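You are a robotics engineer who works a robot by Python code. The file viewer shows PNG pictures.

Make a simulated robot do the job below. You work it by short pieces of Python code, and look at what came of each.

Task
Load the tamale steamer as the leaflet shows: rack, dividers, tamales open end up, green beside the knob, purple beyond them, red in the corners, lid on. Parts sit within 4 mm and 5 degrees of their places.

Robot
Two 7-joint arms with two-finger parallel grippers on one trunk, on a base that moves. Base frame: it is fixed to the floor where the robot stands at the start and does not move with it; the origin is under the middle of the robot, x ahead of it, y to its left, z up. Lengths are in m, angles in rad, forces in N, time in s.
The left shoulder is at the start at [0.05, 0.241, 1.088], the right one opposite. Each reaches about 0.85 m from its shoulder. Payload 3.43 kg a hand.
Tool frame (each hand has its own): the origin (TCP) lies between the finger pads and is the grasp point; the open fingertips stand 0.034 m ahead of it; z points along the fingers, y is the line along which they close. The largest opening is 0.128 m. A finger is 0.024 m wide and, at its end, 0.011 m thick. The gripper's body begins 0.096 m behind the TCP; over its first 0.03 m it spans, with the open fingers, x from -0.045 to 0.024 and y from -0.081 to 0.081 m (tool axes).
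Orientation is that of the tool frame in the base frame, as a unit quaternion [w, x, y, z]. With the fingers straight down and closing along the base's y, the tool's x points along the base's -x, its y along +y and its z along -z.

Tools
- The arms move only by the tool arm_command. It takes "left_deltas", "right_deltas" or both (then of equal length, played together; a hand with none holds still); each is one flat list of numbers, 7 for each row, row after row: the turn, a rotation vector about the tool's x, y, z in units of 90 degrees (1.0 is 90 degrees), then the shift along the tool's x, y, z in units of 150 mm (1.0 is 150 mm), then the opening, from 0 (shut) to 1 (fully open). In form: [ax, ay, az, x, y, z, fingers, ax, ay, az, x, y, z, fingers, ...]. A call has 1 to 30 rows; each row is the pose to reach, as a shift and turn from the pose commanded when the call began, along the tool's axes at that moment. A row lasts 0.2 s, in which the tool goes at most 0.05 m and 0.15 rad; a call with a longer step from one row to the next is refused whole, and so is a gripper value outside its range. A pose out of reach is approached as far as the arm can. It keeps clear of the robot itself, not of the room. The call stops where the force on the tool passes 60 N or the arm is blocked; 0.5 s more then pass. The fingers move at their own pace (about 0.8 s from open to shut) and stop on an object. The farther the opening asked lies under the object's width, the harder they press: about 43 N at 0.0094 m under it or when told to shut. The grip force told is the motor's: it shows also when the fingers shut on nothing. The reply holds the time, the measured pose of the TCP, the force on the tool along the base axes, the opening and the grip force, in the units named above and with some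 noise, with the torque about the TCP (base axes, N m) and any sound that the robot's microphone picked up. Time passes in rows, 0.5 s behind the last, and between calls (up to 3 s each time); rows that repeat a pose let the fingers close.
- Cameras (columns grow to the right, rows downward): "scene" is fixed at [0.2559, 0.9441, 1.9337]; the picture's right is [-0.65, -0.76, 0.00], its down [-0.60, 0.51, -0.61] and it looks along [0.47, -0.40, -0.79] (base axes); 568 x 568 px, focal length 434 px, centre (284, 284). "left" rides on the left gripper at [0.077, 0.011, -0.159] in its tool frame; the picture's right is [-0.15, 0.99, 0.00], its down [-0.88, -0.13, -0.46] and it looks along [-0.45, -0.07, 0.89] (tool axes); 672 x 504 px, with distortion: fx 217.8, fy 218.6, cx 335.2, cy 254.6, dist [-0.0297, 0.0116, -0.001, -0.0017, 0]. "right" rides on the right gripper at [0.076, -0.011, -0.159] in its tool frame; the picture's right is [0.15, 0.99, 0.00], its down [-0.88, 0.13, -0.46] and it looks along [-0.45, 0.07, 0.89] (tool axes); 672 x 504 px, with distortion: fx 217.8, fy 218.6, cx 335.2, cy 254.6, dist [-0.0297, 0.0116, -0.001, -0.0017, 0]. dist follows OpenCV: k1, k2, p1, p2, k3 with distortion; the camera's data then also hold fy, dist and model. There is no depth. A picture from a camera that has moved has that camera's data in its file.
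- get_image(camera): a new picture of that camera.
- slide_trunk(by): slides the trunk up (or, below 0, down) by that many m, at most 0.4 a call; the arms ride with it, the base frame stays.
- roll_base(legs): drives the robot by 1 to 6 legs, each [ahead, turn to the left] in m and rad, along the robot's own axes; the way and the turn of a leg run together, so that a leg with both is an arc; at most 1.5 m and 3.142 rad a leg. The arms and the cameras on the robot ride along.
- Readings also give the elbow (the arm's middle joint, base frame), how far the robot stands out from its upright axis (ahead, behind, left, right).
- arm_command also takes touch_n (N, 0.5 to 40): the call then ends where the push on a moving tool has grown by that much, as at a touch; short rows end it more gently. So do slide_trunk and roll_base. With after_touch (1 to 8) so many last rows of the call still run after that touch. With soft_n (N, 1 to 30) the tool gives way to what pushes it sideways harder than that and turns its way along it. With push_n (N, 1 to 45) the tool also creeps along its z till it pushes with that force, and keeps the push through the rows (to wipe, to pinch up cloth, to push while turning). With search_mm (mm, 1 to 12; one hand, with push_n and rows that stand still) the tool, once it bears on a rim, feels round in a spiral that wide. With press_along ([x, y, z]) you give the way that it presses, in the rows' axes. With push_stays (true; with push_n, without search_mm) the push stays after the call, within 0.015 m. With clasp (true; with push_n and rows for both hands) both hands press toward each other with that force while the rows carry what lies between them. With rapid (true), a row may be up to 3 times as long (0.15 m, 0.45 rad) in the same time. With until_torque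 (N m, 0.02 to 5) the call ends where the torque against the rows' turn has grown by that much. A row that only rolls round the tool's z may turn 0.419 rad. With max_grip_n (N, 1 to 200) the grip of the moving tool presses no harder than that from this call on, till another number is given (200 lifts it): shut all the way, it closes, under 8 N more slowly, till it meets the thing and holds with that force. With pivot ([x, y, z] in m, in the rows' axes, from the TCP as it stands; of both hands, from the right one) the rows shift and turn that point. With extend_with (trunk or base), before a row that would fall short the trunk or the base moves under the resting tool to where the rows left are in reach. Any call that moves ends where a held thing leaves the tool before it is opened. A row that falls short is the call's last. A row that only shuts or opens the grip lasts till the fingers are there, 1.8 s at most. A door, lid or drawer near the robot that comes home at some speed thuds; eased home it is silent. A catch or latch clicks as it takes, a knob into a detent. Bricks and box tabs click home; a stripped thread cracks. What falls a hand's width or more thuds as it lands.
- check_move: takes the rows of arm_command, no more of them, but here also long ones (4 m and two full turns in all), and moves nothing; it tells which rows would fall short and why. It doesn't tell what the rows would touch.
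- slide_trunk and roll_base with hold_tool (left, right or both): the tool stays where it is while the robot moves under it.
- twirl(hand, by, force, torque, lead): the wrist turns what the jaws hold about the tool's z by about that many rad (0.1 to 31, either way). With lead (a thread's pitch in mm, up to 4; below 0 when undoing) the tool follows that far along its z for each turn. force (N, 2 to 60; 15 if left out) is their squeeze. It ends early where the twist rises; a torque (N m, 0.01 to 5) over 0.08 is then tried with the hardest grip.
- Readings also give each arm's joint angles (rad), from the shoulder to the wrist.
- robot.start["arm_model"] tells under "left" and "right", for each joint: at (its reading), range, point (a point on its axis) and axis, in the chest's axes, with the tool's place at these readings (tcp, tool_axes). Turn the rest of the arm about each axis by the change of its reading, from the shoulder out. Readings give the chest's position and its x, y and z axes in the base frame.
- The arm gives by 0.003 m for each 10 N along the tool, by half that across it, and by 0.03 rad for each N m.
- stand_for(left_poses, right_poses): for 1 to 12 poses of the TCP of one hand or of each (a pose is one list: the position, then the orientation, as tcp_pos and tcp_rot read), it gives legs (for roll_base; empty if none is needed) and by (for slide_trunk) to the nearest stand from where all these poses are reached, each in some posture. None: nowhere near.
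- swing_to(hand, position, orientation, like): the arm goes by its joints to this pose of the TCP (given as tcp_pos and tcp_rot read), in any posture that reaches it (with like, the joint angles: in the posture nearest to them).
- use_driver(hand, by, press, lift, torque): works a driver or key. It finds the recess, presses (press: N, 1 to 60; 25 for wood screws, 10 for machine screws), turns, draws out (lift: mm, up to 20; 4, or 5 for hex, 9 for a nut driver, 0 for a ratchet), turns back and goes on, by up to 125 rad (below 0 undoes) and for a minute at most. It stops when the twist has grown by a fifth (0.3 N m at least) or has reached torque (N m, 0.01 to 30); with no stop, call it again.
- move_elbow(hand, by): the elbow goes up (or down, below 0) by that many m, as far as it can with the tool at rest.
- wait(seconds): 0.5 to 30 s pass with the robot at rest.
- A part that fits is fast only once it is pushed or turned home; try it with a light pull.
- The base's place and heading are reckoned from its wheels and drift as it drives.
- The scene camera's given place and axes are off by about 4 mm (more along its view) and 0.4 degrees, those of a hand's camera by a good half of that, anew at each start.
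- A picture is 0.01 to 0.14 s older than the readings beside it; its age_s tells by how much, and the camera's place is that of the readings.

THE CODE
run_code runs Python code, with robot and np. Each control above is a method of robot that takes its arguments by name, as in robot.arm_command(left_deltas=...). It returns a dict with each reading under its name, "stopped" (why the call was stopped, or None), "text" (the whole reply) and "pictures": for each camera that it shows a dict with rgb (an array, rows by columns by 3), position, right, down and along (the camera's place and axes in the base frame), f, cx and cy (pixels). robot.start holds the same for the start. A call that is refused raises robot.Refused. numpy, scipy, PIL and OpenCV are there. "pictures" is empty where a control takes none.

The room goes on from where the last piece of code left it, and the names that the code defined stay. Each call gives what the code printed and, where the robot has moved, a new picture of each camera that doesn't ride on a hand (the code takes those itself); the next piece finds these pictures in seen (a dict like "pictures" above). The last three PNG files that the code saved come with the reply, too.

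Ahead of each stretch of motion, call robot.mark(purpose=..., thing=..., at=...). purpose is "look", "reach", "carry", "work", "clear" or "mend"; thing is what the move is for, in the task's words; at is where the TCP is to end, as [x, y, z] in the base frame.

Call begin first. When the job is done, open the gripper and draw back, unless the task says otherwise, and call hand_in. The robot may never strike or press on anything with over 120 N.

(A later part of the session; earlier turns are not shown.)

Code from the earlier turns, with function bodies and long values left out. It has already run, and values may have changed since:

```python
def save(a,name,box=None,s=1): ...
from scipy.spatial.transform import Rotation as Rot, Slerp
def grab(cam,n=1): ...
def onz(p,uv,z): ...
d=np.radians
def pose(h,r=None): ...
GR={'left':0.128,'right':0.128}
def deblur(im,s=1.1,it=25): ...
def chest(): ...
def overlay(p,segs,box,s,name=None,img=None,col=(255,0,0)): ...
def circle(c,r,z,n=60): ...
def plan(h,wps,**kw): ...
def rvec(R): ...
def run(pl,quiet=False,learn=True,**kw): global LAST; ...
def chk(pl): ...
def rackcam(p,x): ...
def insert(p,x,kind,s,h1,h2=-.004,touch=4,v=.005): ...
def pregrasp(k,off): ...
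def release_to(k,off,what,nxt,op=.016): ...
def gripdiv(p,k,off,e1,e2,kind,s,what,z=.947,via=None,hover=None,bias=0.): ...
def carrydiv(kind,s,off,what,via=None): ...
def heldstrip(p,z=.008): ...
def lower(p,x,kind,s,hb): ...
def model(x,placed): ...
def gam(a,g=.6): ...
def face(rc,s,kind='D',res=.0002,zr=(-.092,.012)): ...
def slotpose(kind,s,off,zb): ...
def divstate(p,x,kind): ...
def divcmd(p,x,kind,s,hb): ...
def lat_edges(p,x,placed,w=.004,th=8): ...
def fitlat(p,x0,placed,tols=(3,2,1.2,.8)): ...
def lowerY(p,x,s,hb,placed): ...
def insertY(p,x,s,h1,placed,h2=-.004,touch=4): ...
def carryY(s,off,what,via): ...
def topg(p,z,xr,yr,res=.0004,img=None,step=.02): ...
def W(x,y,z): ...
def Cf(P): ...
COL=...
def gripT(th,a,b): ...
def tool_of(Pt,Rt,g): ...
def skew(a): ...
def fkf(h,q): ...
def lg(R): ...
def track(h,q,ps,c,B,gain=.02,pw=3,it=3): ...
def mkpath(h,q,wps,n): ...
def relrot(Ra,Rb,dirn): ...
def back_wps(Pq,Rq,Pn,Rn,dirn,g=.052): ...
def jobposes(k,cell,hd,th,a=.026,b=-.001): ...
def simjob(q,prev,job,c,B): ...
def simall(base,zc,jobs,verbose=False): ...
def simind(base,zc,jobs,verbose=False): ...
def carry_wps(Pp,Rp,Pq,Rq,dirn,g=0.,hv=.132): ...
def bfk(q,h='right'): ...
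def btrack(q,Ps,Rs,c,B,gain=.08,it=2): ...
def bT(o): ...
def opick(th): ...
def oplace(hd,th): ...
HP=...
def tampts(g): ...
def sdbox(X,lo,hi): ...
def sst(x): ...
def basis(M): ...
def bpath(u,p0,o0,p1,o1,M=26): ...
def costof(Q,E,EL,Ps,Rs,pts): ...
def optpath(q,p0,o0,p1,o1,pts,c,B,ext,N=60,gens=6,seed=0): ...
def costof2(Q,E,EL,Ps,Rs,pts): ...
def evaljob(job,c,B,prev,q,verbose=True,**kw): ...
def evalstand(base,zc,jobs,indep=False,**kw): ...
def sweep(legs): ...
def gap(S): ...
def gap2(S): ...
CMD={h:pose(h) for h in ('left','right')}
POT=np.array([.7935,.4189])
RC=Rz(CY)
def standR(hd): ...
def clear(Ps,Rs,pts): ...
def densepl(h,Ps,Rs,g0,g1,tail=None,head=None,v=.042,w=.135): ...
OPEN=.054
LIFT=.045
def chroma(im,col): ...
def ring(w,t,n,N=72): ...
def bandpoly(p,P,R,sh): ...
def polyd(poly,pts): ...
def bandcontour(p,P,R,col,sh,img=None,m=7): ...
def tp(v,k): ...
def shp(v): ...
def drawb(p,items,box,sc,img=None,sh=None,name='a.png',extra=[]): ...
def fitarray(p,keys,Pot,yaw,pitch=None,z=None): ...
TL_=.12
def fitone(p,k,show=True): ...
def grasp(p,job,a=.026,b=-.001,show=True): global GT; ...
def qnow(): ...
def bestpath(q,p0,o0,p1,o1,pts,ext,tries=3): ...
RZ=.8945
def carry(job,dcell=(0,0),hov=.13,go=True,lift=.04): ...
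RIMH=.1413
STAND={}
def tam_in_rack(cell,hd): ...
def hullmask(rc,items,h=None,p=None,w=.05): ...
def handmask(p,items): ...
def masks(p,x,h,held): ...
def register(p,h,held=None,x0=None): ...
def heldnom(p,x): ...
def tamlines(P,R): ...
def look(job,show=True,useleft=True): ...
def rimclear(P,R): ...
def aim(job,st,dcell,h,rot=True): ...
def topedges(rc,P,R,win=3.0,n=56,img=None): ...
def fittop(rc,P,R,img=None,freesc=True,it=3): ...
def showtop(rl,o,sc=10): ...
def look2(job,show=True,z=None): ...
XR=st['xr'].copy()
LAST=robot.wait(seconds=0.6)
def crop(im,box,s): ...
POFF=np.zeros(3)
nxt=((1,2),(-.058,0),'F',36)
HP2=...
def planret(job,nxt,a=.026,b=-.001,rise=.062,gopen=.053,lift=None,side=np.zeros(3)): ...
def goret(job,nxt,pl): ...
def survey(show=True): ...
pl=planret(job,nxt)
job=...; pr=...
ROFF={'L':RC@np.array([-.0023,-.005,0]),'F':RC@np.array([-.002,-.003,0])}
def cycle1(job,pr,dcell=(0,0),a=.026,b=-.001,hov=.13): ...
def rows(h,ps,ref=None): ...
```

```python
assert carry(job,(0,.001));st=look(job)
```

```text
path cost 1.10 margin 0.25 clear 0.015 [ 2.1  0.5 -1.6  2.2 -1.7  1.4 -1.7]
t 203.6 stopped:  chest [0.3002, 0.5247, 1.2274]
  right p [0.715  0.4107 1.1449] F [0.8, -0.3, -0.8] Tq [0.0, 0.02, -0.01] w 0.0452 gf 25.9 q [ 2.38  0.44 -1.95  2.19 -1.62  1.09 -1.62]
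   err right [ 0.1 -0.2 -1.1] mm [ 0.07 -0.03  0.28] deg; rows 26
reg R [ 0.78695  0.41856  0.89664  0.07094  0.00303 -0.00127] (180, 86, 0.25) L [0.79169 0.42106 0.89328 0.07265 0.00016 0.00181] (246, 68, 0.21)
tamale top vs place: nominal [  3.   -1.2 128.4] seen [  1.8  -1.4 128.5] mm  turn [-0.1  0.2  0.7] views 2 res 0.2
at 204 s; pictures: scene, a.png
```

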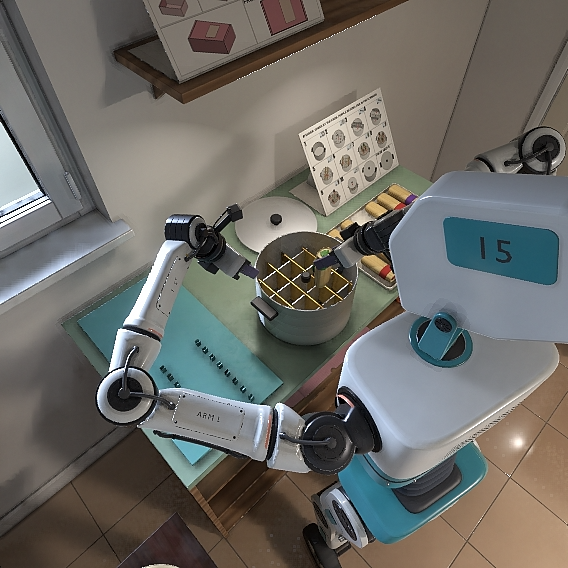

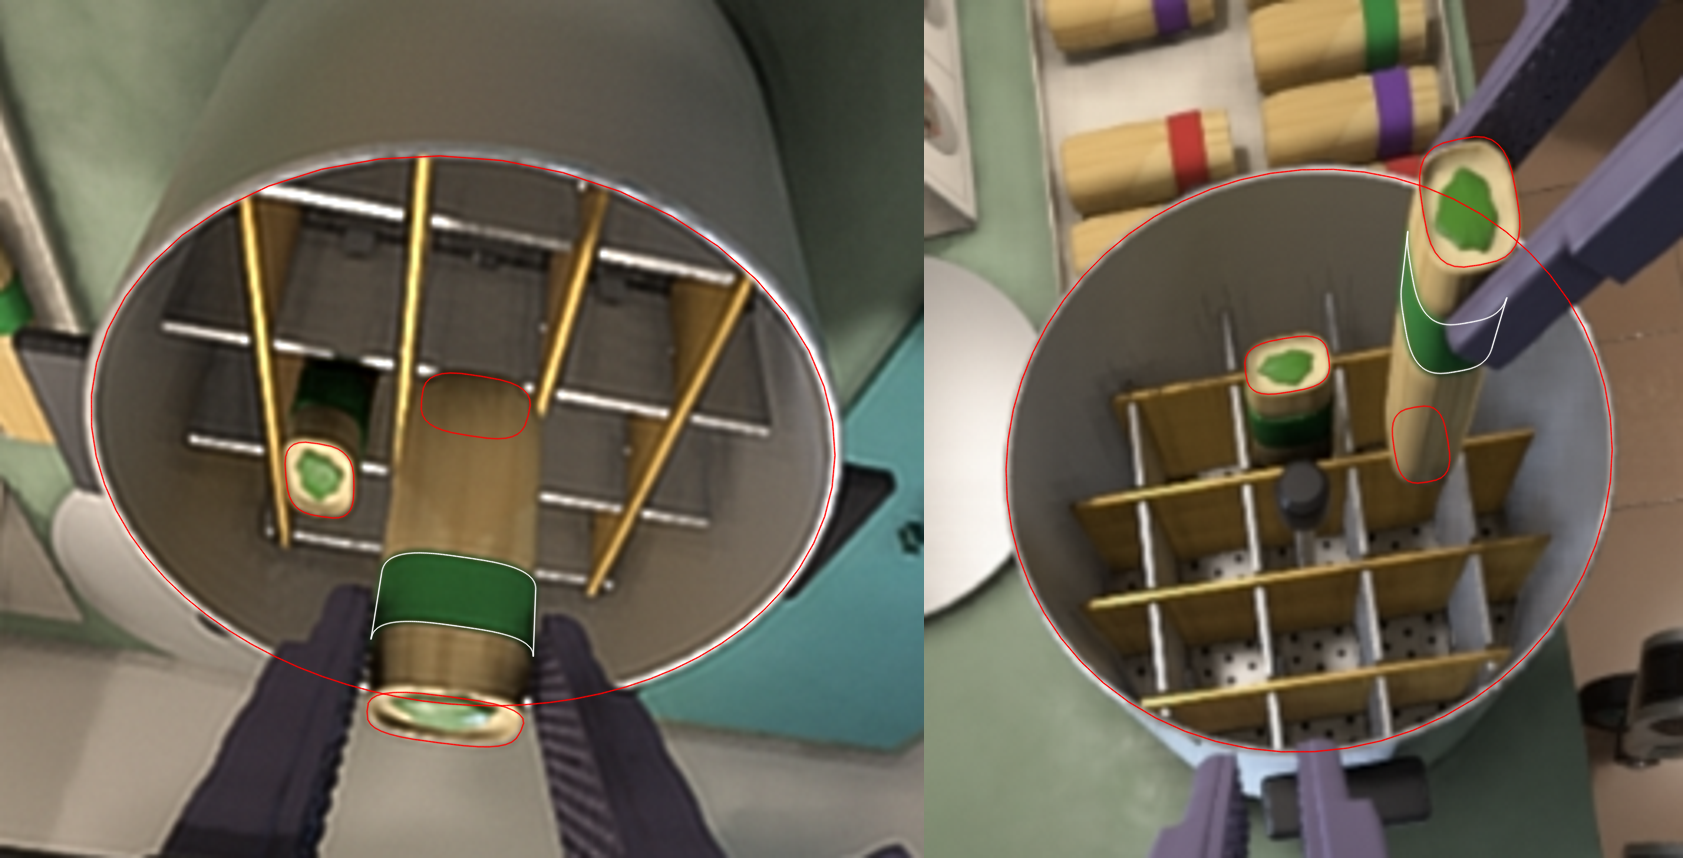

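```python
def lower(job,st,dcell=(0,0),h=.012):
    global XR
    XR=st['xr'].copy();P1,R1=aim(job,st,dcell,h);P,R=CMD['right']
    pl=plan('right',[(np.r_[P1[:2],P[2]-.03],R1,0,.012),(P1,R1,0)],v=.025)
    assert chk({'right':pl});run({'right':pl},learn=False);return look2(job)
s2=lower(job,st,(0,.001),.010)
```

```text
t 205.5 stopped:  chest [0.3002, 0.5247, 1.2272]
  right p [0.714  0.4142 1.027 ] F [0.4, -0.7, -1.0] Tq [0.03, 0.05, 0.02] w 0.0452 gf 25.8 q [ 2.14  0.32 -2.13  2.26 -2.06  1.05 -1.26]
   err right [0.9 0.5 0. ] mm [-0.15  0.26 -0.1 ] deg; rows 7
L [ 0.7916  0.421   0.8933  0.0723 -0.0002  0.0018] (230, 70, 0.21) nominal [1.2 0.6 9.2] top seen [1.3 0.7 9.2] turn nom [-0.1  0.1 -0.4] yaw seen -2.0 sc 0.2 n 48 res 0.17
at 205 s; pictures: scene, a.png
```

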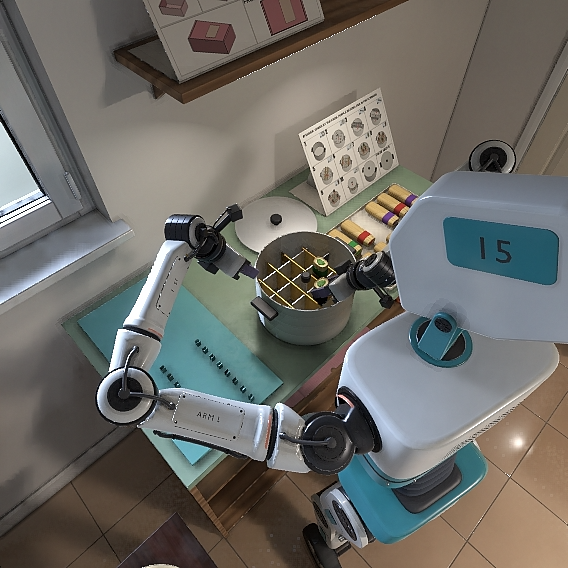

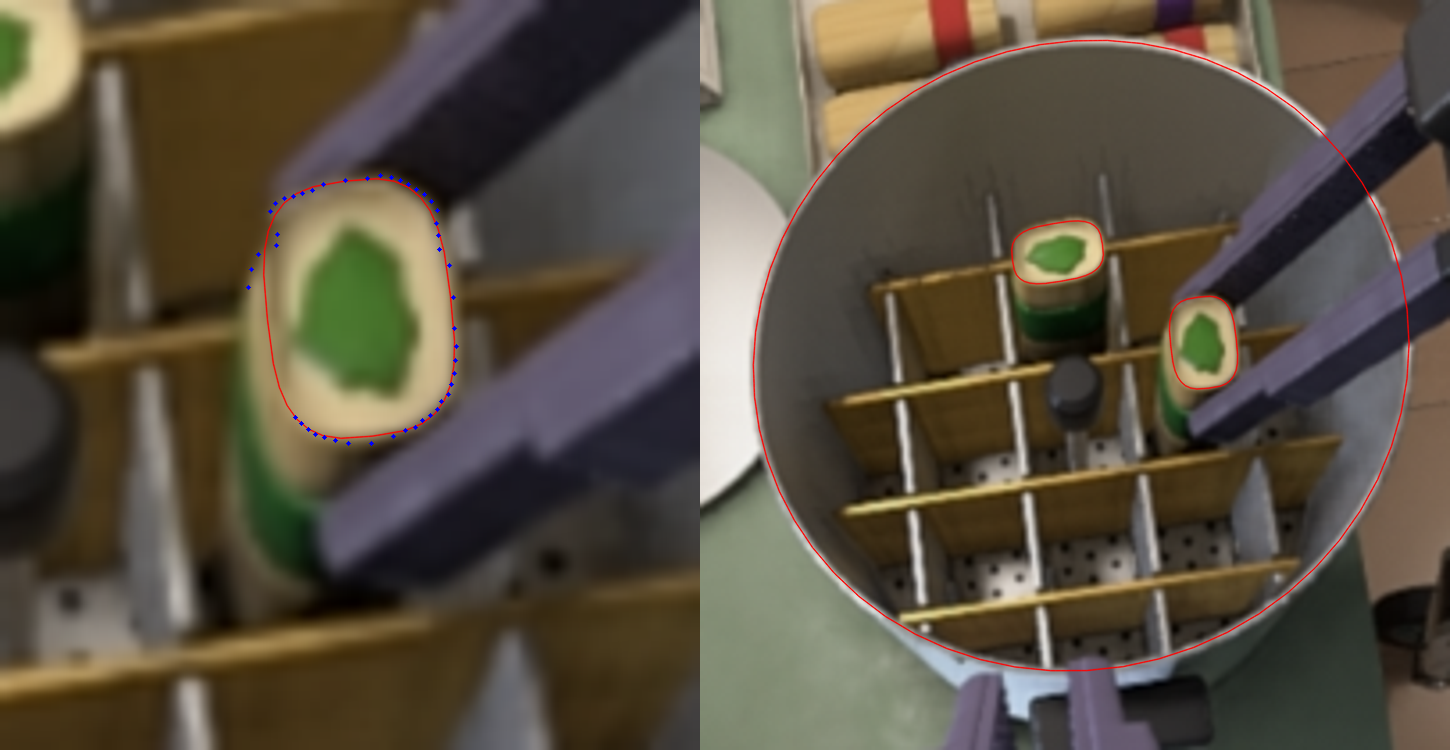

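```python
def touchdown(job,s2,dcell=(0,0),gain=.85,tn=3.5,fix=None):
    k,cell,hd,th=job;Pw,Rw=tam_in_rack(cell,hd);e=(s2['P']-Pw) if fix is None else np.array(fix);h=s2['P0'][2]-TL_
    dxy=RC@np.r_[gain*(np.array(dcell)-e[:2]),0];P,R=CMD['right']
    zs=list(np.arange(.003,h-.001,.004))+[h-.0005,h+.001,h+.0025,h+.004,h+.0055]
    run({'right':[(P+dxy+[0,0,-z],R,0) for z in zs]},learn=False,touch_n=tn);return look2(job)
s3=touchdown(job,s2,(0,.001))
for cell,hd in [((.058,0),'F'),((0,.058),'L'),((.058,.058),'F'),((-.058,.058),'L'),((-.058,-.058),'F'),((-.058,-.058),'B'),((.058,-.058),'R'),((.058,-.058),'L'),((.111,0),'F'),((0,.111),'L'),((-.111,0),'B'),((0,-.111),'R')]:
    o=[]
    for th in (18,22,28,33,36,40,45,48):
        Pq,Rq=tool_of(W(*cell,RZ+TL_),standR(hd),gripT(d(th),.026,-.001));Q=(HP2@Rq.T+Pq-np.r_[POT,RZ])@RC
        dd=np.hypot(np.hypot(Q[:,0],Q[:,1])-.1377,np.maximum(Q[:,2]-RIMH,0));m=HP2[:,2]<-.09
        o.append('%d:%2.0f/%2.0f'%(th,dd[~m].min()*1000,dd[m].min()*1000))
    print(cell,hd,*o)
```

```text
t 207.2 stopped: stopped in row 6 (right hand): the force on the tool changed by as much as was asked; the  chest [0.3002, 0.5247, 1.2272]
  right p [0.7134 0.4146 1.0179] F [0.3, -0.5, 0.2] Tq [0.02, -0.01, 0.0] w 0.0452 gf 25.4 q [ 2.12  0.32 -2.14  2.26 -2.09  1.05 -1.24]
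   err right [1.5 0.7 0. ] mm [-0.11  0.15 -0.21] deg; rows 7
L [ 0.7916  0.421   0.8933  0.0726 -0.0003  0.0018] (238, 67, 0.21) nominal [ 0.9  0.4 -0.1] top seen [ 0.8  0.8 -0.1] turn nom [ 0.  -0.1 -0.4] yaw seen -2.3 sc 0.3 n 50 res 0.20
(0.058, 0) F 18:56/89 22:56/79 28:56/59 33:57/42 36:57/32 40:58/19 45:58/ 2 48:59/ 3
(0, 0.058) L 18:56/89 22:56/79 28:56/59 33:57/42 36:57/32 40:58/19 45:58/ 2 48:59/ 3
(0.058, 0.058) F 18:15/69 22:16/64 28:16/56 33:16/41 36:16/32 40:17/19 45:17/ 2 48:17/ 4
(-0.058, 0.058) L 18:15/69 22:16/64 28:16/56 33:16/41 36:16/32 40:17/19 45:17/ 2 48:17/ 4
(-0.058, -0.058) F 18: 7/69 22: 4/64 28: 0/56 33: 1/50 36: 0/46 40: 0/43 45: 1/40 48: 2/39
(-0.058, -0.058) B 18:15/69 22:16/64 28:16/56 33:16/41 36:16/32 40:17/19 45:17/ 2 48:17/ 4
(0.058, -0.058) R 18:15/69 22:16/64 28:16/56 33:16/41 36:16/32 40:17/19 45:17/ 2 48:17/ 4
(0.058, -0.058) L 18: 7/69 22: 4/64 28: 0/56 33: 1/50 36: 0/46 40: 0/43 45: 1/40 48: 2/39
(0.111, 0) F 18: 7/81 22: 8/80 28: 8/76 33: 9/70 36: 9/61 40: 9/49 45:10/33 48:11/23
(0, 0.111) L 18: 7/81 22: 8/80 28: 8/76 33: 9/70 36: 9/61 40: 9/49 45:10/33 48:11/23
(-0.111, 0) B 18: 7/81 22: 8/80 28: 8/76 33: 9/70 36: 9/61 40: 9/49 45:10/33 48:11/23
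(0, -0.111) R 18: 7/81 22: 8/80 28: 8/76 33: 9/70 36: 9/61 40: 9/49 45:10/33 48:11/23
at 207 s; pictures: scene, a.png
```

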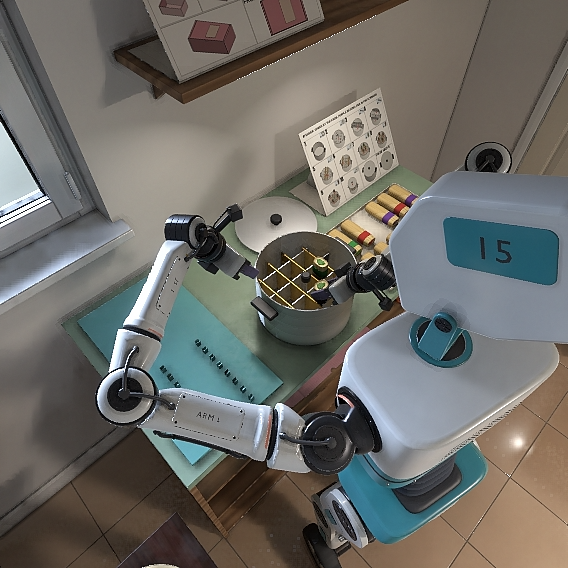

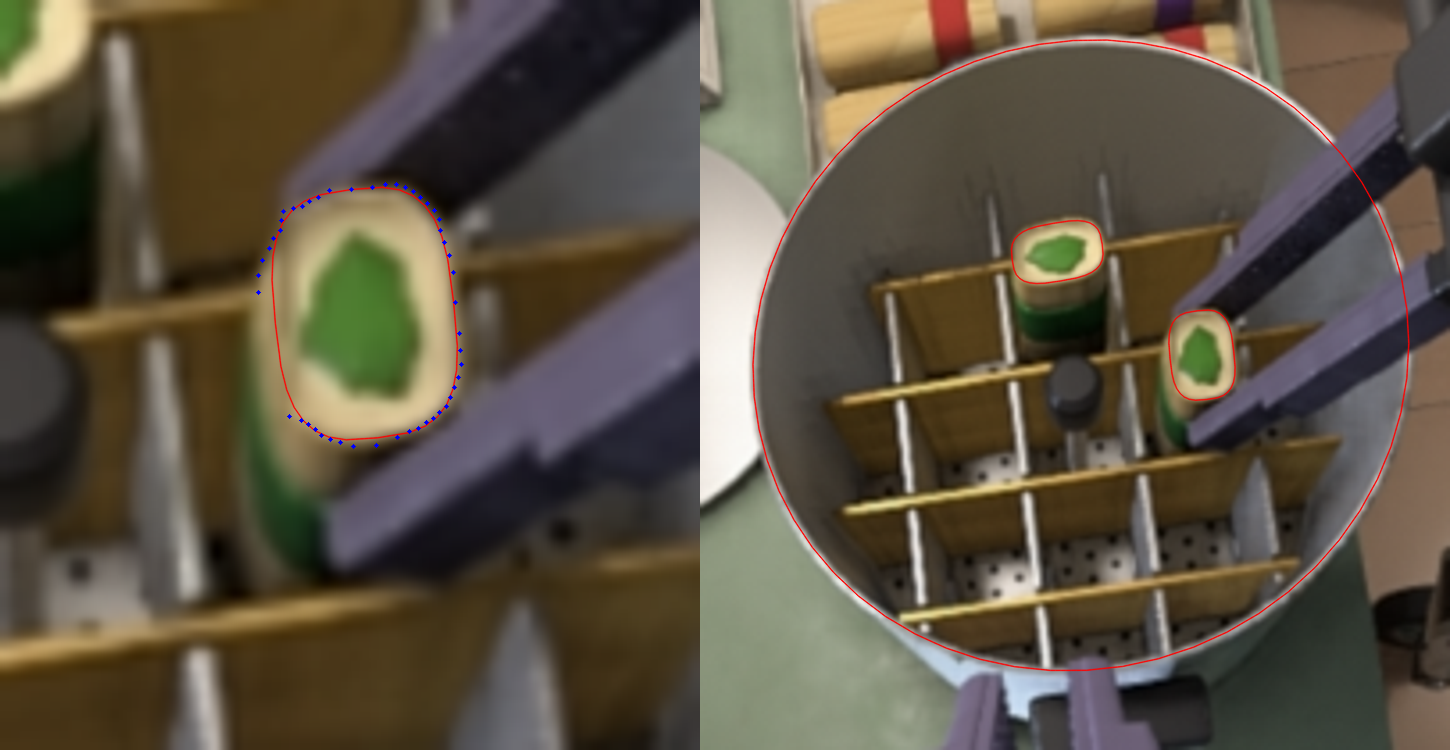

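```python
import time
def simjob(q,prev,nxt,a=.026,b=-.001,verbose=True):
    c,B=chest();Pp,Rp,Pq,Rq=jobposes(*nxt,a=a,b=b);g=gripT(d(nxt[3]),a,b)
    Po,Ro=jobposes(*prev)[2:]
    q=btrack(q,np.linspace(Po,Po+[0,0,.062],4)[None],np.tile(Ro,(1,4,1,1)),c,B)[0][0,-1]
    r1=bestpath(q,Po+[0,0,.062],oplace(prev[2],prev[3]),Pp+[0,0,LIFT],opick(nxt[3]),HP,np.array([0,0,-LIFT]),tries=1)[0]
    q=btrack(r1[2][-1],np.linspace(Pp,Pp+[0,0,.04],3)[None],np.tile(Rp,(1,3,1,1)),c,B)[0][0,-1]
    r2=bestpath(q,Pp+[0,0,.04],opick(nxt[3]),Pq+[0,0,.13],oplace(nxt[2],nxt[3]),np.r_[HP,tampts(g)],np.array([0,0,-.13]),tries=2)[0]
    cp=clear(Pp[None],Rp[None],HP2[HP2[:,2]<-.09])[0]
    if verbose: print(nxt,'ret %.2f m %.2f | carry %.2f m %.2f cl %.3f | body at pick %.3f'%(r1[0],r1[3],r2[0],r2[3],r2[4],cp),np.round(r2[2][-1],1))
    return r2[2][-1],r1,r2
t0=time.time();q=qnow();prev=job
for nx in [((1,0),(.058,0),'F',40),((0,2),(0,.058),'L',40),((1,1),(.058,.058),'F',40),((0,0),(-.058,.058),'L',40),((0,3),(-.058,-.058),'B',20),((1,4),(.058,-.058),'R',28)]:
    q=simjob(q,prev,nx)[0];prev=nx
print(time.time()-t0)
```

```text
((1, 0), (0.058, 0), 'F', 40) ret 1.04 m 0.22 | carry 1.00 m 0.34 cl 0.015 | body at pick 0.018 [ 1.7  0.4 -1.8  1.9 -2.2  1.2 -1.7]
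((0, 2), (0, 0.058), 'L', 40) ret 1.00 m 0.35 | carry 1.00 m 0.45 cl 0.015 | body at pick 0.095 [ 1.4  0.5 -1.4  1.4 -1.2  1.2  2.1]
((1, 1), (0.058, 0.058), 'F', 40) ret 0.79 m 0.45 | carry 1.07 m 0.47 cl 0.015 | body at pick 0.038 [ 1.8  0.2 -1.9  1.8 -2.2  1.2 -1.6]
((0, 0), (-0.058, 0.058), 'L', 40) ret 5.42 m 0.00 | carry 1.91 m 0.00 cl 0.015 | body at pick 0.095 [ 1.3  0.6 -1.3  1.7 -1.3  1.2  2.3]
((0, 3), (-0.058, -0.058), 'B', 20) ret 1.01 m 0.32 | carry 2.42 m 0.00 cl 0.015 | body at pick 0.093 [ 1.7  0.2 -1.7  1.2 -1.2  1.8  0.7]
((1, 4), (0.058, -0.058), 'R', 28) ret 1.41 m 0.12 | carry 1.72 m 0.12 cl 0.015 | body at pick 0.010 [ 1.7 -0.2 -2.   0.8 -1.5  1.7 -0.9]
26.24422311782837
at 207 s; pictures: none, as the robot has not moved
```

```python
nxt=((1,0),(.058,0),'F',40)
pl=planret(job,nxt)
if pl: goret(job,nxt,pl);job=nxt;sv=survey();pr=grab('right',6);fitone(pr,job[0])
```

```text
path cost 1.02 margin 0.22 clear 0.016 dense 0.017 rows 26 [ 1.1  1.1 -1.4  1.9 -2.5  0.7  0.9]
opened to 0.0532 [0.0, 0.0, -0.1]
t 214.3 stopped:  chest [0.3002, 0.5247, 1.2274]
  right p [0.8219 0.1546 0.9501] F [0.4, 0.7, 0.0] Tq [0.0, -0.03, -0.03] w 0.0532 gf 0.1 q [ 1.35  1.14 -1.72  1.92 -2.55  0.64  1.05]
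   err right [-0.1 -0.2  0.2] mm [-0.19  0.04 -0.12] deg; rows 29
L [ 0.7916  0.421   0.8933  0.0725 -0.0002  0.002 ] (264, 79, 0.21)
(0, -0.058) off [-0.5  0. ] yaw 0.9 sc 0.4 n 54 res 0.23
(-0.058, 0) off [0.5 0.7] yaw -1.2 sc 0.3 n 51 res 0.12
tamale (1, 0) off [-1.1 -2.   0. ] yaw -0.0005 res 0.1 112
at 214 s; pictures: scene, l.png, r.png
```

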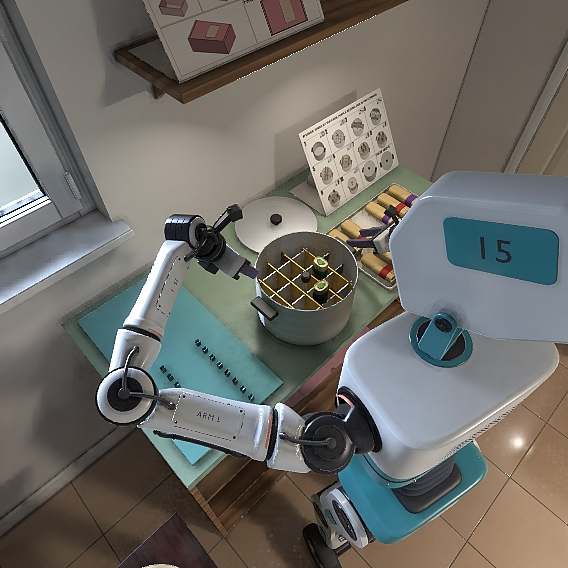

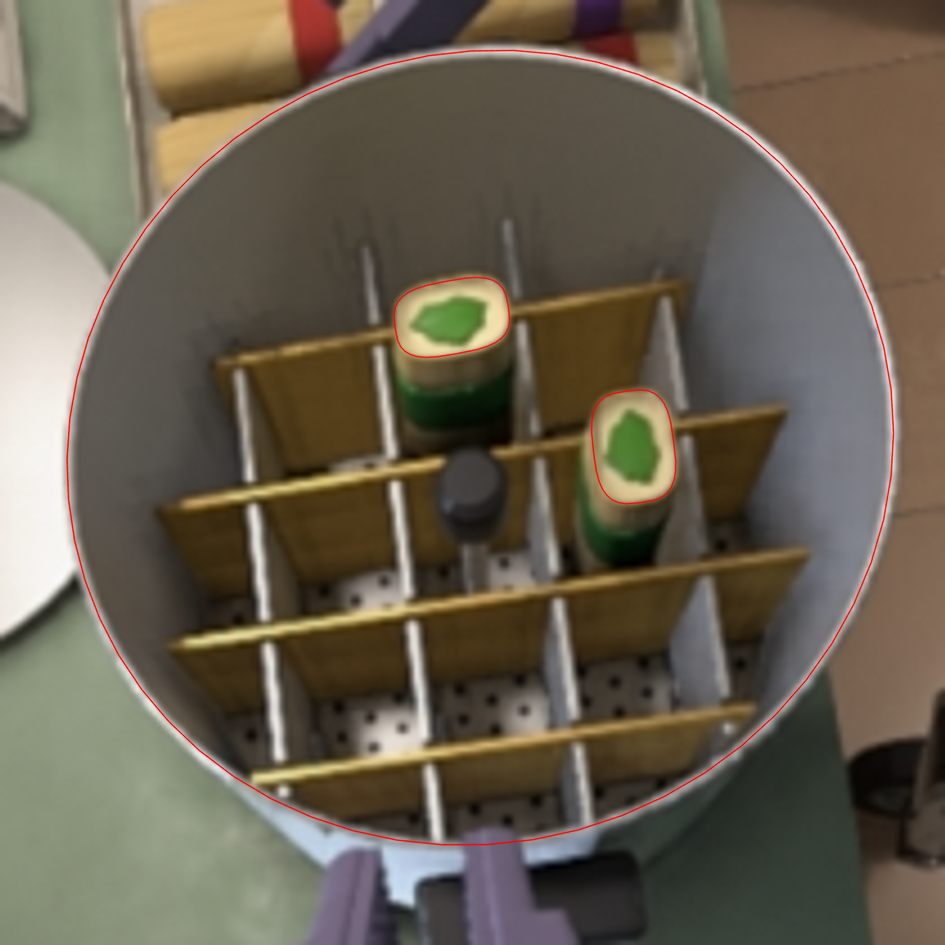

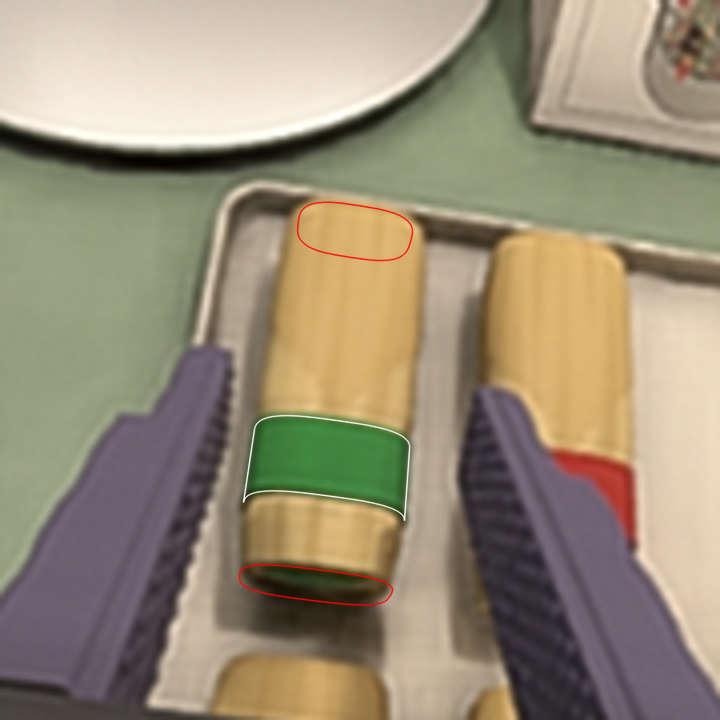

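```python
P_,yw_,_=fitone(pr,job[0],False)
for uv in [(222,215),(213,265),(203,335)]:
    u=np.array(uv)/4+[250,130]-.5
    print([np.round((np.ravel(onz(pr,[u],z))-P_)@RC*1000,1) for z in (.876,.882,.888)])
for uv in [(232,225),(222,270),(214,340)]:
    u=np.array(uv)/4+[250,130]-.5
    print('inner foot',np.round((np.ravel(onz(pr,[u],.8685))-P_)@RC*1000,1))
save(deblur(pr['rgb'],it=10),'r.png',(270,160,370,300),7)
```

```text
tamale (1, 0) off [-1.1 -2.   0. ] yaw -0.0005 res 0.1 112
[array([125.5,  43.9,  -8. ]), array([120.4,  43. ,  -2. ]), array([115.4,  42.2,   4. ])]
[array([105. ,  43.7,  -8. ]), array([100.4,  42.9,  -2. ]), array([95.9, 42.1,  4. ])]
[array([78.3, 42.8, -8. ]), array([74.5, 42. , -2. ]), array([70.6, 41.2,  4. ])]
inner foot [128.2  40.9 -15.5]
inner foot [109.1  41.5 -15.5]
inner foot [ 81.8  40.  -15.5]
at 214 s; pictures: r.png
```

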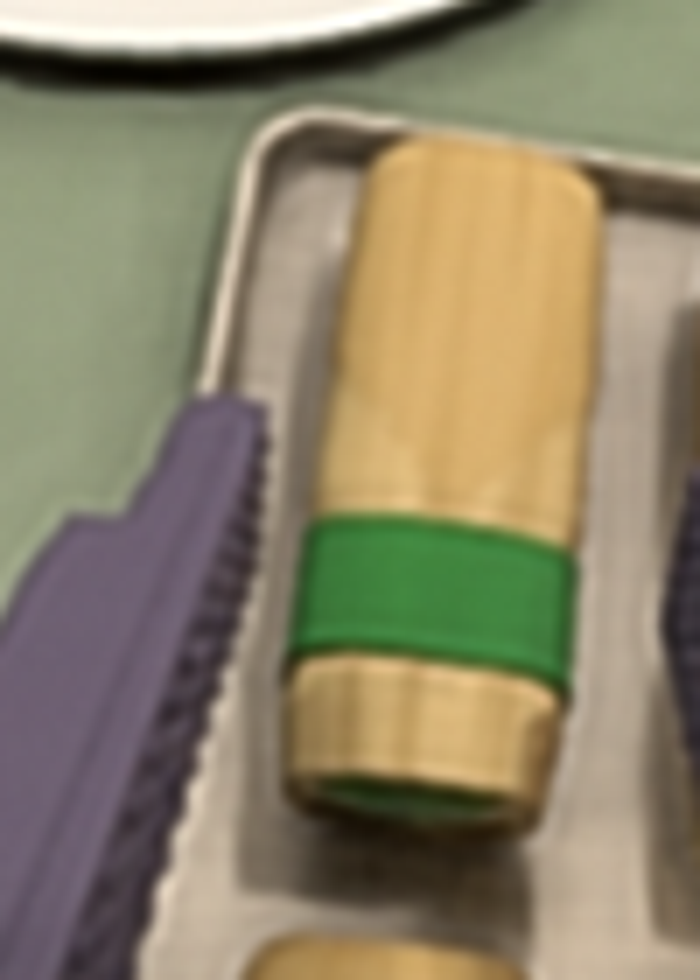

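```python
ROFF['F']=RC@np.array([-.004,-.001,0])
st=cycle1(job,pr,(0,-.001));OPEN=.053
```

```text
tamale (1, 0) off [-1.1 -2.   0. ] yaw -0.0005 res 0.1 112
t 216.7 stopped:  chest [0.3002, 0.5247, 1.2274]
  right p [0.8219 0.1543 0.9046] F [-0.5, 0.6, -0.1] Tq [0.02, 0.02, 0.0] w 0.0453 gf 25.0 q [ 1.21  1.1  -1.69  1.85 -2.71  0.59  1.14]
   err right [ 1.4 -1.2  1. ] mm [-0.22  0.05  0.02] deg; rows 6
path cost 0.99 margin 0.30 clear 0.015 [ 2.   0.4 -1.7  1.8 -1.9  1.2 -1.8]
t 222.4 stopped:  chest [0.2992, 0.5236, 1.2259]
  right p [0.8264 0.4175 1.1448] F [-0.1, -0.3, -1.6] Tq [-0.01, 0.03, 0.0] w 0.0451 gf 25.1 q [ 2.13  0.36 -1.89  1.83 -1.78  1.11 -1.81]
   err right [-0.3 -1.9  0.3] mm [-0.11  0.08 -0.34] deg; rows 26
reg R [0.7869  0.41833 0.89573 0.07091 0.0019  0.0011 ] (160, 67, 0.21) L [ 0.79175  0.42098  0.8938   0.07312 -0.00139  0.00066] (222, 64, 0.2)
tamale top vs place: nominal [  0.8  -2.5 128.6] seen [  2.5  -2.6 128.2] mm  turn [-0.2  0.2 -0. ] views 2 res 0.27
at 222 s; pictures: scene, a.png
```

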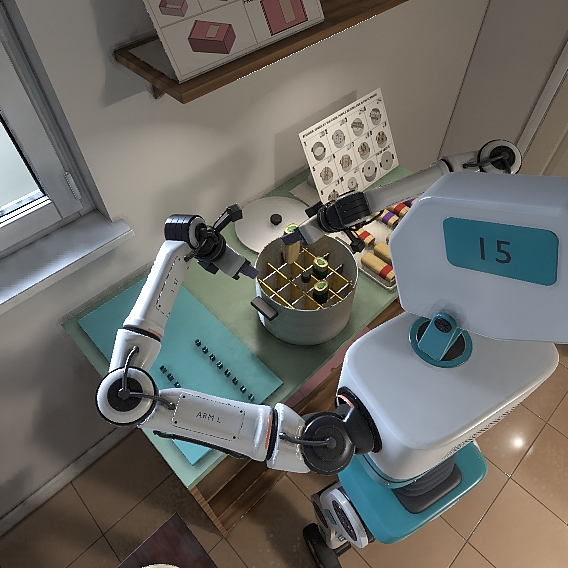

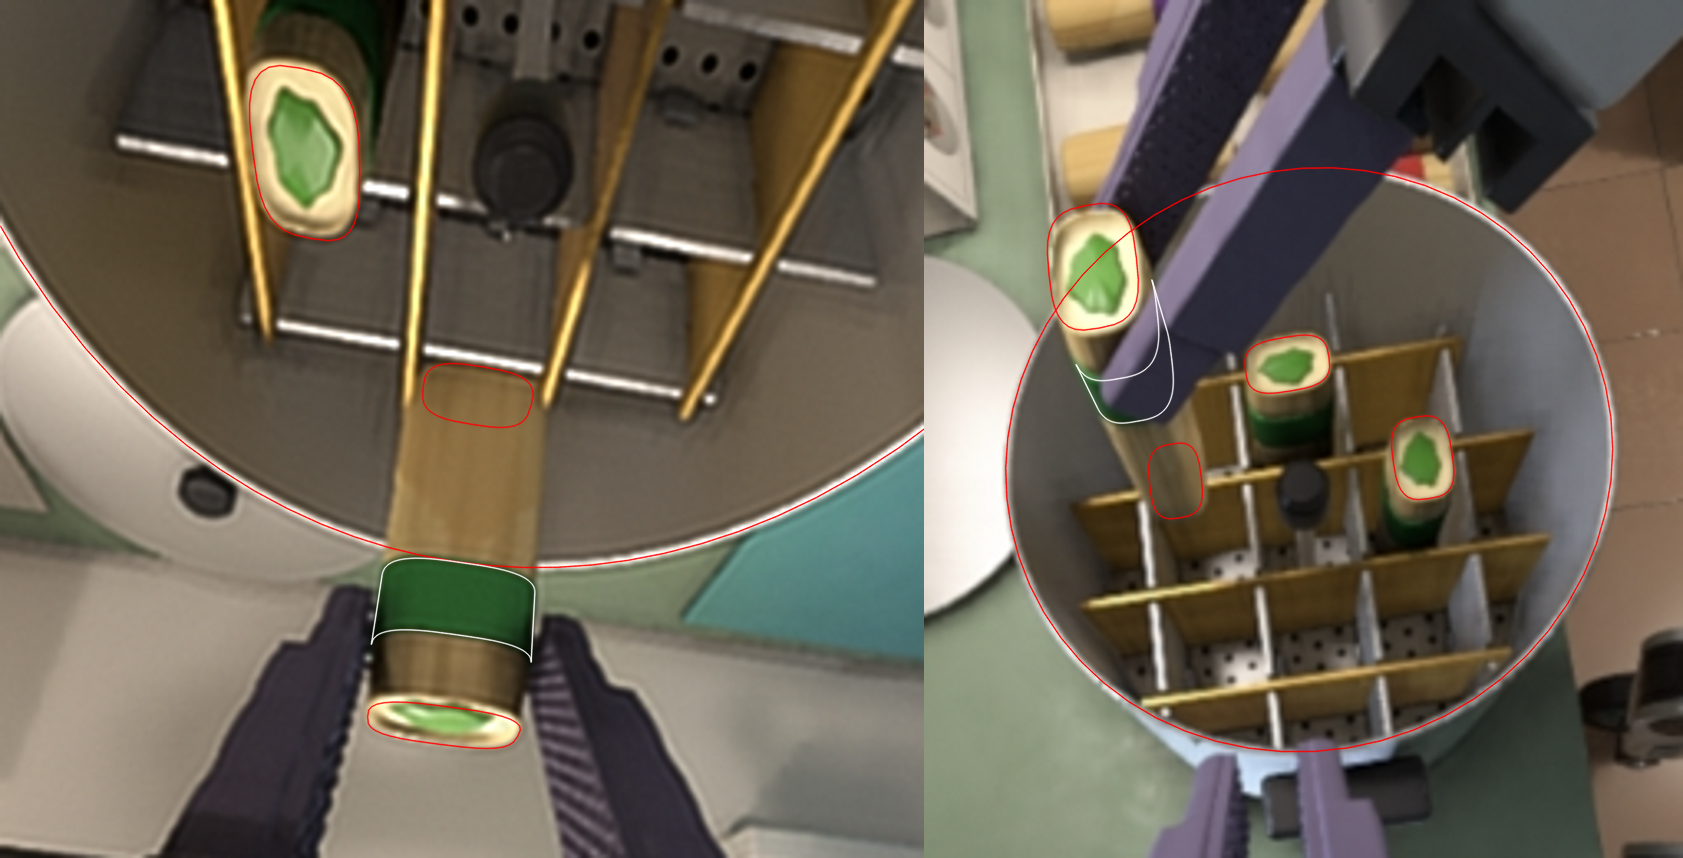

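```python
st['P'][0]-=.0007
s2=lower(job,st,(0,-.001),.010)
```

```text
t 224.2 stopped:  chest [0.298, 0.5245, 1.2279]
  right p [0.8247 0.42   1.0245] F [0.1, 0.4, -0.8] Tq [0.0, 0.05, 0.01] w 0.0451 gf 24.8 q [ 1.94  0.31 -2.05  1.9  -2.12  1.   -1.54]
   err right [ 0.1 -0.3 -1.9] mm [ 0.12 -0.14  0.36] deg; rows 7
L [ 0.7918  0.4212  0.8935  0.0728 -0.0002  0.001 ] (132, 39, 0.21) nominal [-0.8  0.   8.9] top seen [-0.2  0.5  8.9] turn nom [ 0.1 -0.2  0.3] yaw seen -1.6 sc 0.3 n 56 res 0.17
at 224 s; pictures: scene, a.png
```

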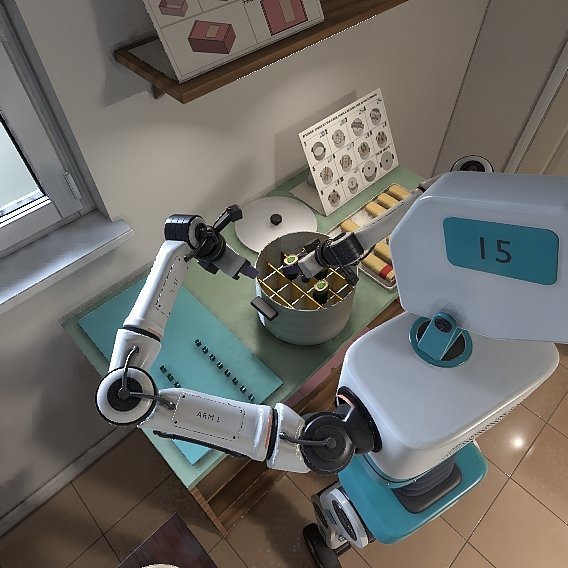

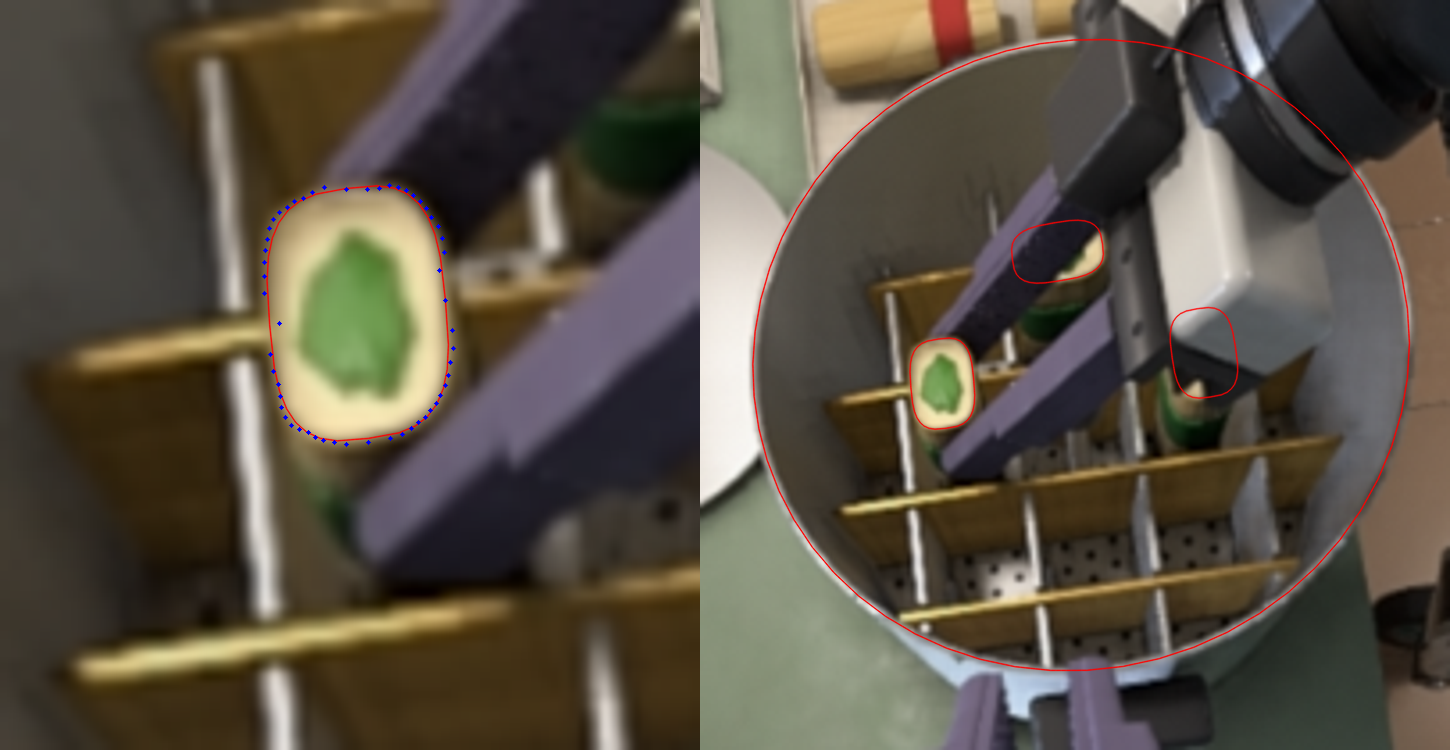

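```python
def okplace(job,s3,tol=.0022):
    Pw,Rw=tam_in_rack(job[1],job[2]);return bool(LAST['stopped']) and abs(s3['P0'][2]-TL_)<.0028 and np.linalg.norm((s3['P']-Pw)[:2])<tol
s3=touchdown(job,s2,(0,-.001))
nxt=((0,2),(0,.058),'L',40)
if okplace(job,s3):
    pl=planret(job,nxt)
    if pl: goret(job,nxt,pl);job=nxt;sv=survey();pr=grab('right',6);fitone(pr,job[0])
```

```text
t 226.1 stopped: stopped in row 7 (right hand): the force on the tool changed by as much as was asked; the  chest [0.2979, 0.5243, 1.2279]
  right p [0.824  0.4192 1.0154] F [-0.4, 0.1, -0.5] Tq [-0.03, -0.01, -0.04] w 0.0451 gf 25.1 q [ 1.92  0.31 -2.06  1.89 -2.15  1.   -1.53]
   err right [-0.9  0.1  0. ] mm [ 0.09 -0.14  0.11] deg; rows 7
L [ 0.7918  0.4213  0.8933  0.0724 -0.0003  0.001 ] (137, 41, 0.21) nominal [-1.  -1.  -0.8] top seen [ 0.4 -1.3 -0.8] turn nom [ 0.1 -0.4  0.3] yaw seen -1.5 sc 0.6 n 56 res 0.15
path cost 0.99 margin 0.38 clear 0.019 dense 0.019 rows 26 [ 1.4  1.7 -1.8  2.  -1.9  0.3  0.3]
opened to 0.0532 [0.1, 0.2, 0.7]
t 233.0 stopped:  chest [0.2993, 0.524, 1.227]
  right p [0.6896 0.0112 0.9503] F [-0.3, -0.4, -0.5] Tq [0.0, -0.01, 0.04] w 0.0532 gf 0.0 q [ 1.68  1.71 -2.1   1.99 -1.93  0.33  0.2 ]
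   err right [ 1.2 -0.3  0.4] mm [ 0.07 -0.1   0.13] deg; rows 29
L [0.7915 0.421  0.8933 0.0725 0.0001 0.0021] (254, 87, 0.21)
(0, -0.058) off [-0.5 -0.1] yaw 0.7 sc 0.4 n 54 res 0.25
(-0.058, 0) off [0.4 0.7] yaw -1.6 sc 0.2 n 52 res 0.10
(0.058, 0) off [1.3 0.1] yaw 0.5 sc 0.4 n 55 res 0.11
tamale (0, 2) off [0.4 0.2 0. ] yaw -0.0004 res 0.12 112
at 233 s; pictures: scene, a.png, l.png, r.png
```

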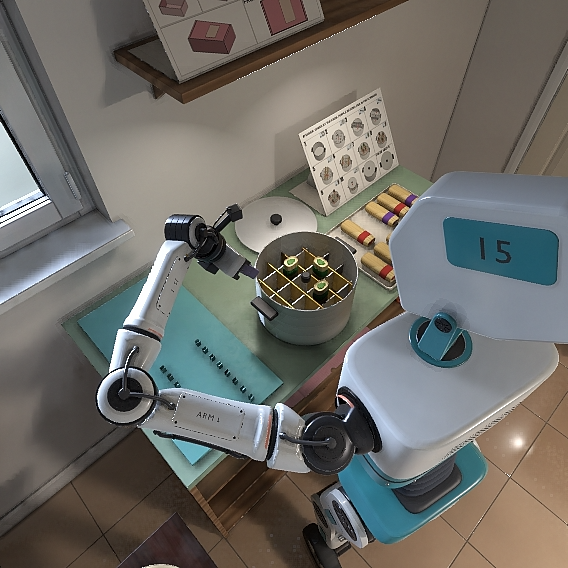

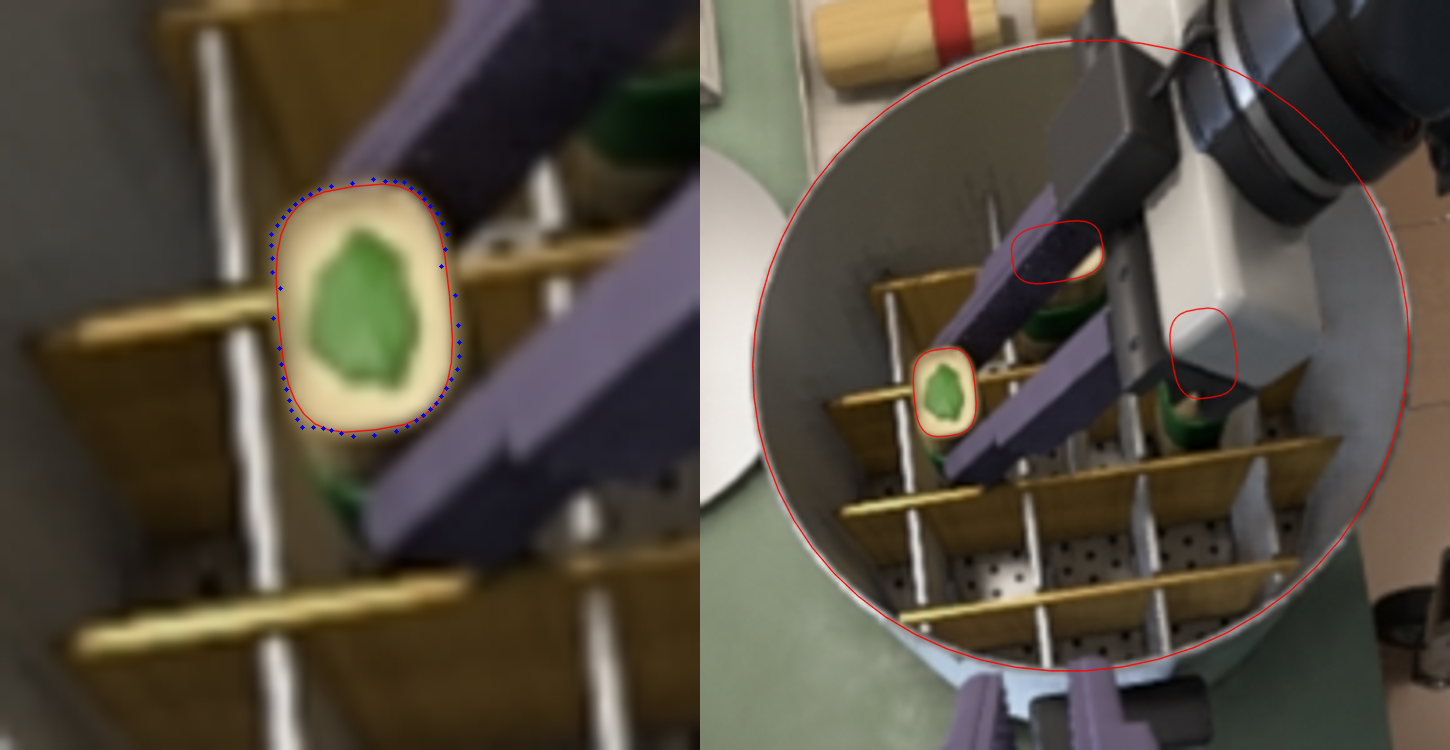

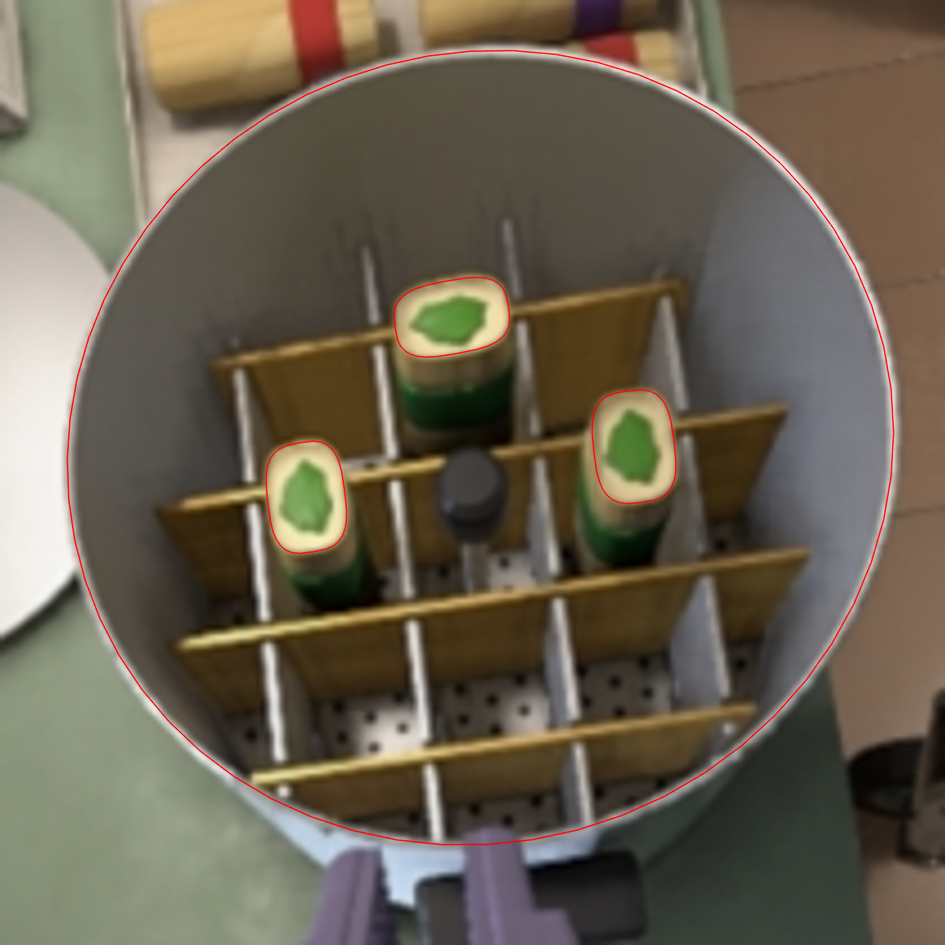

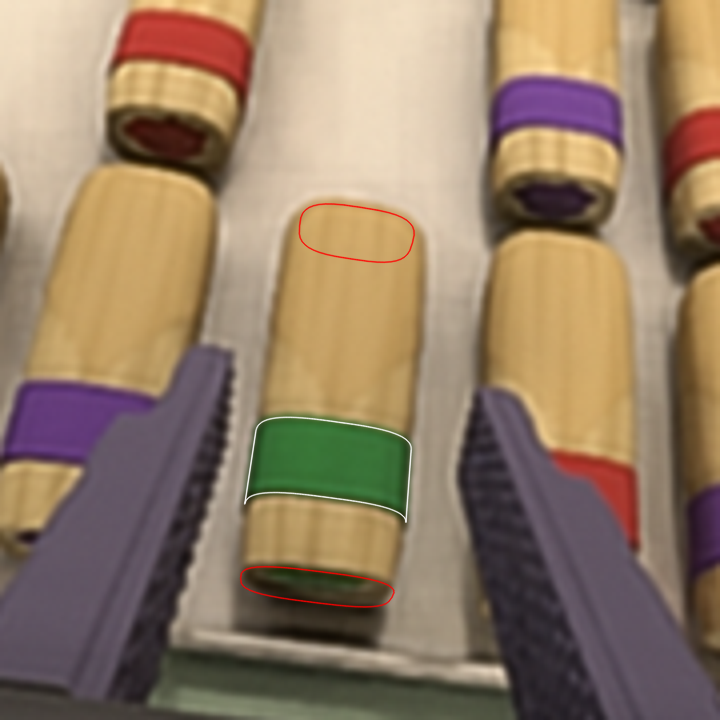

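```python
st=cycle1(job,pr,(0,0))
```

```text
tamale (0, 2) off [0.4 0.2 0. ] yaw -0.0004 res 0.12 112
t 235.5 stopped:  chest [0.2992, 0.524, 1.227]
  right p [0.6872 0.0115 0.9038] F [0.3, 0.8, 0.1] Tq [0.05, 0.02, 0.01] w 0.0455 gf 25.5 q [ 1.67  1.63 -2.26  1.91 -2.28  0.17  0.54]
   err right [ 0.1 -0.5 -0.1] mm [-0.01 -0.16  0.2 ] deg; rows 6
path cost 0.99 margin 0.45 clear 0.015 [ 1.7  0.4 -1.5  1.3 -0.9  1.3  2.2]
t 239.8 stopped:  chest [0.2995, 0.5246, 1.2276]
  right p [0.7885 0.4504 1.1433] F [0.3, -1.3, -0.5] Tq [0.0, 0.01, 0.01] w 0.0454 gf 25.4 q [ 1.82  0.45 -1.65  1.34 -0.79  1.24  2.14]
   err right [-0.3 -0.4 -1.2] mm [ 0.05  0.04 -0.17] deg; rows 19
reg R [ 0.79176  0.412    0.8957   0.07255 -0.00071  0.0004 ] (132, 54, 0.23) L [ 0.79169  0.42121  0.89355  0.07289 -0.0002   0.00153] (143, 73, 0.21)
tamale top vs place: nominal [ -0.5  -2.5 128.9] seen [ -1.1  -3.4 129. ] mm  turn [0.3 0.4 0.1] views 2 res 0.38
at 240 s; pictures: scene, a.png
```

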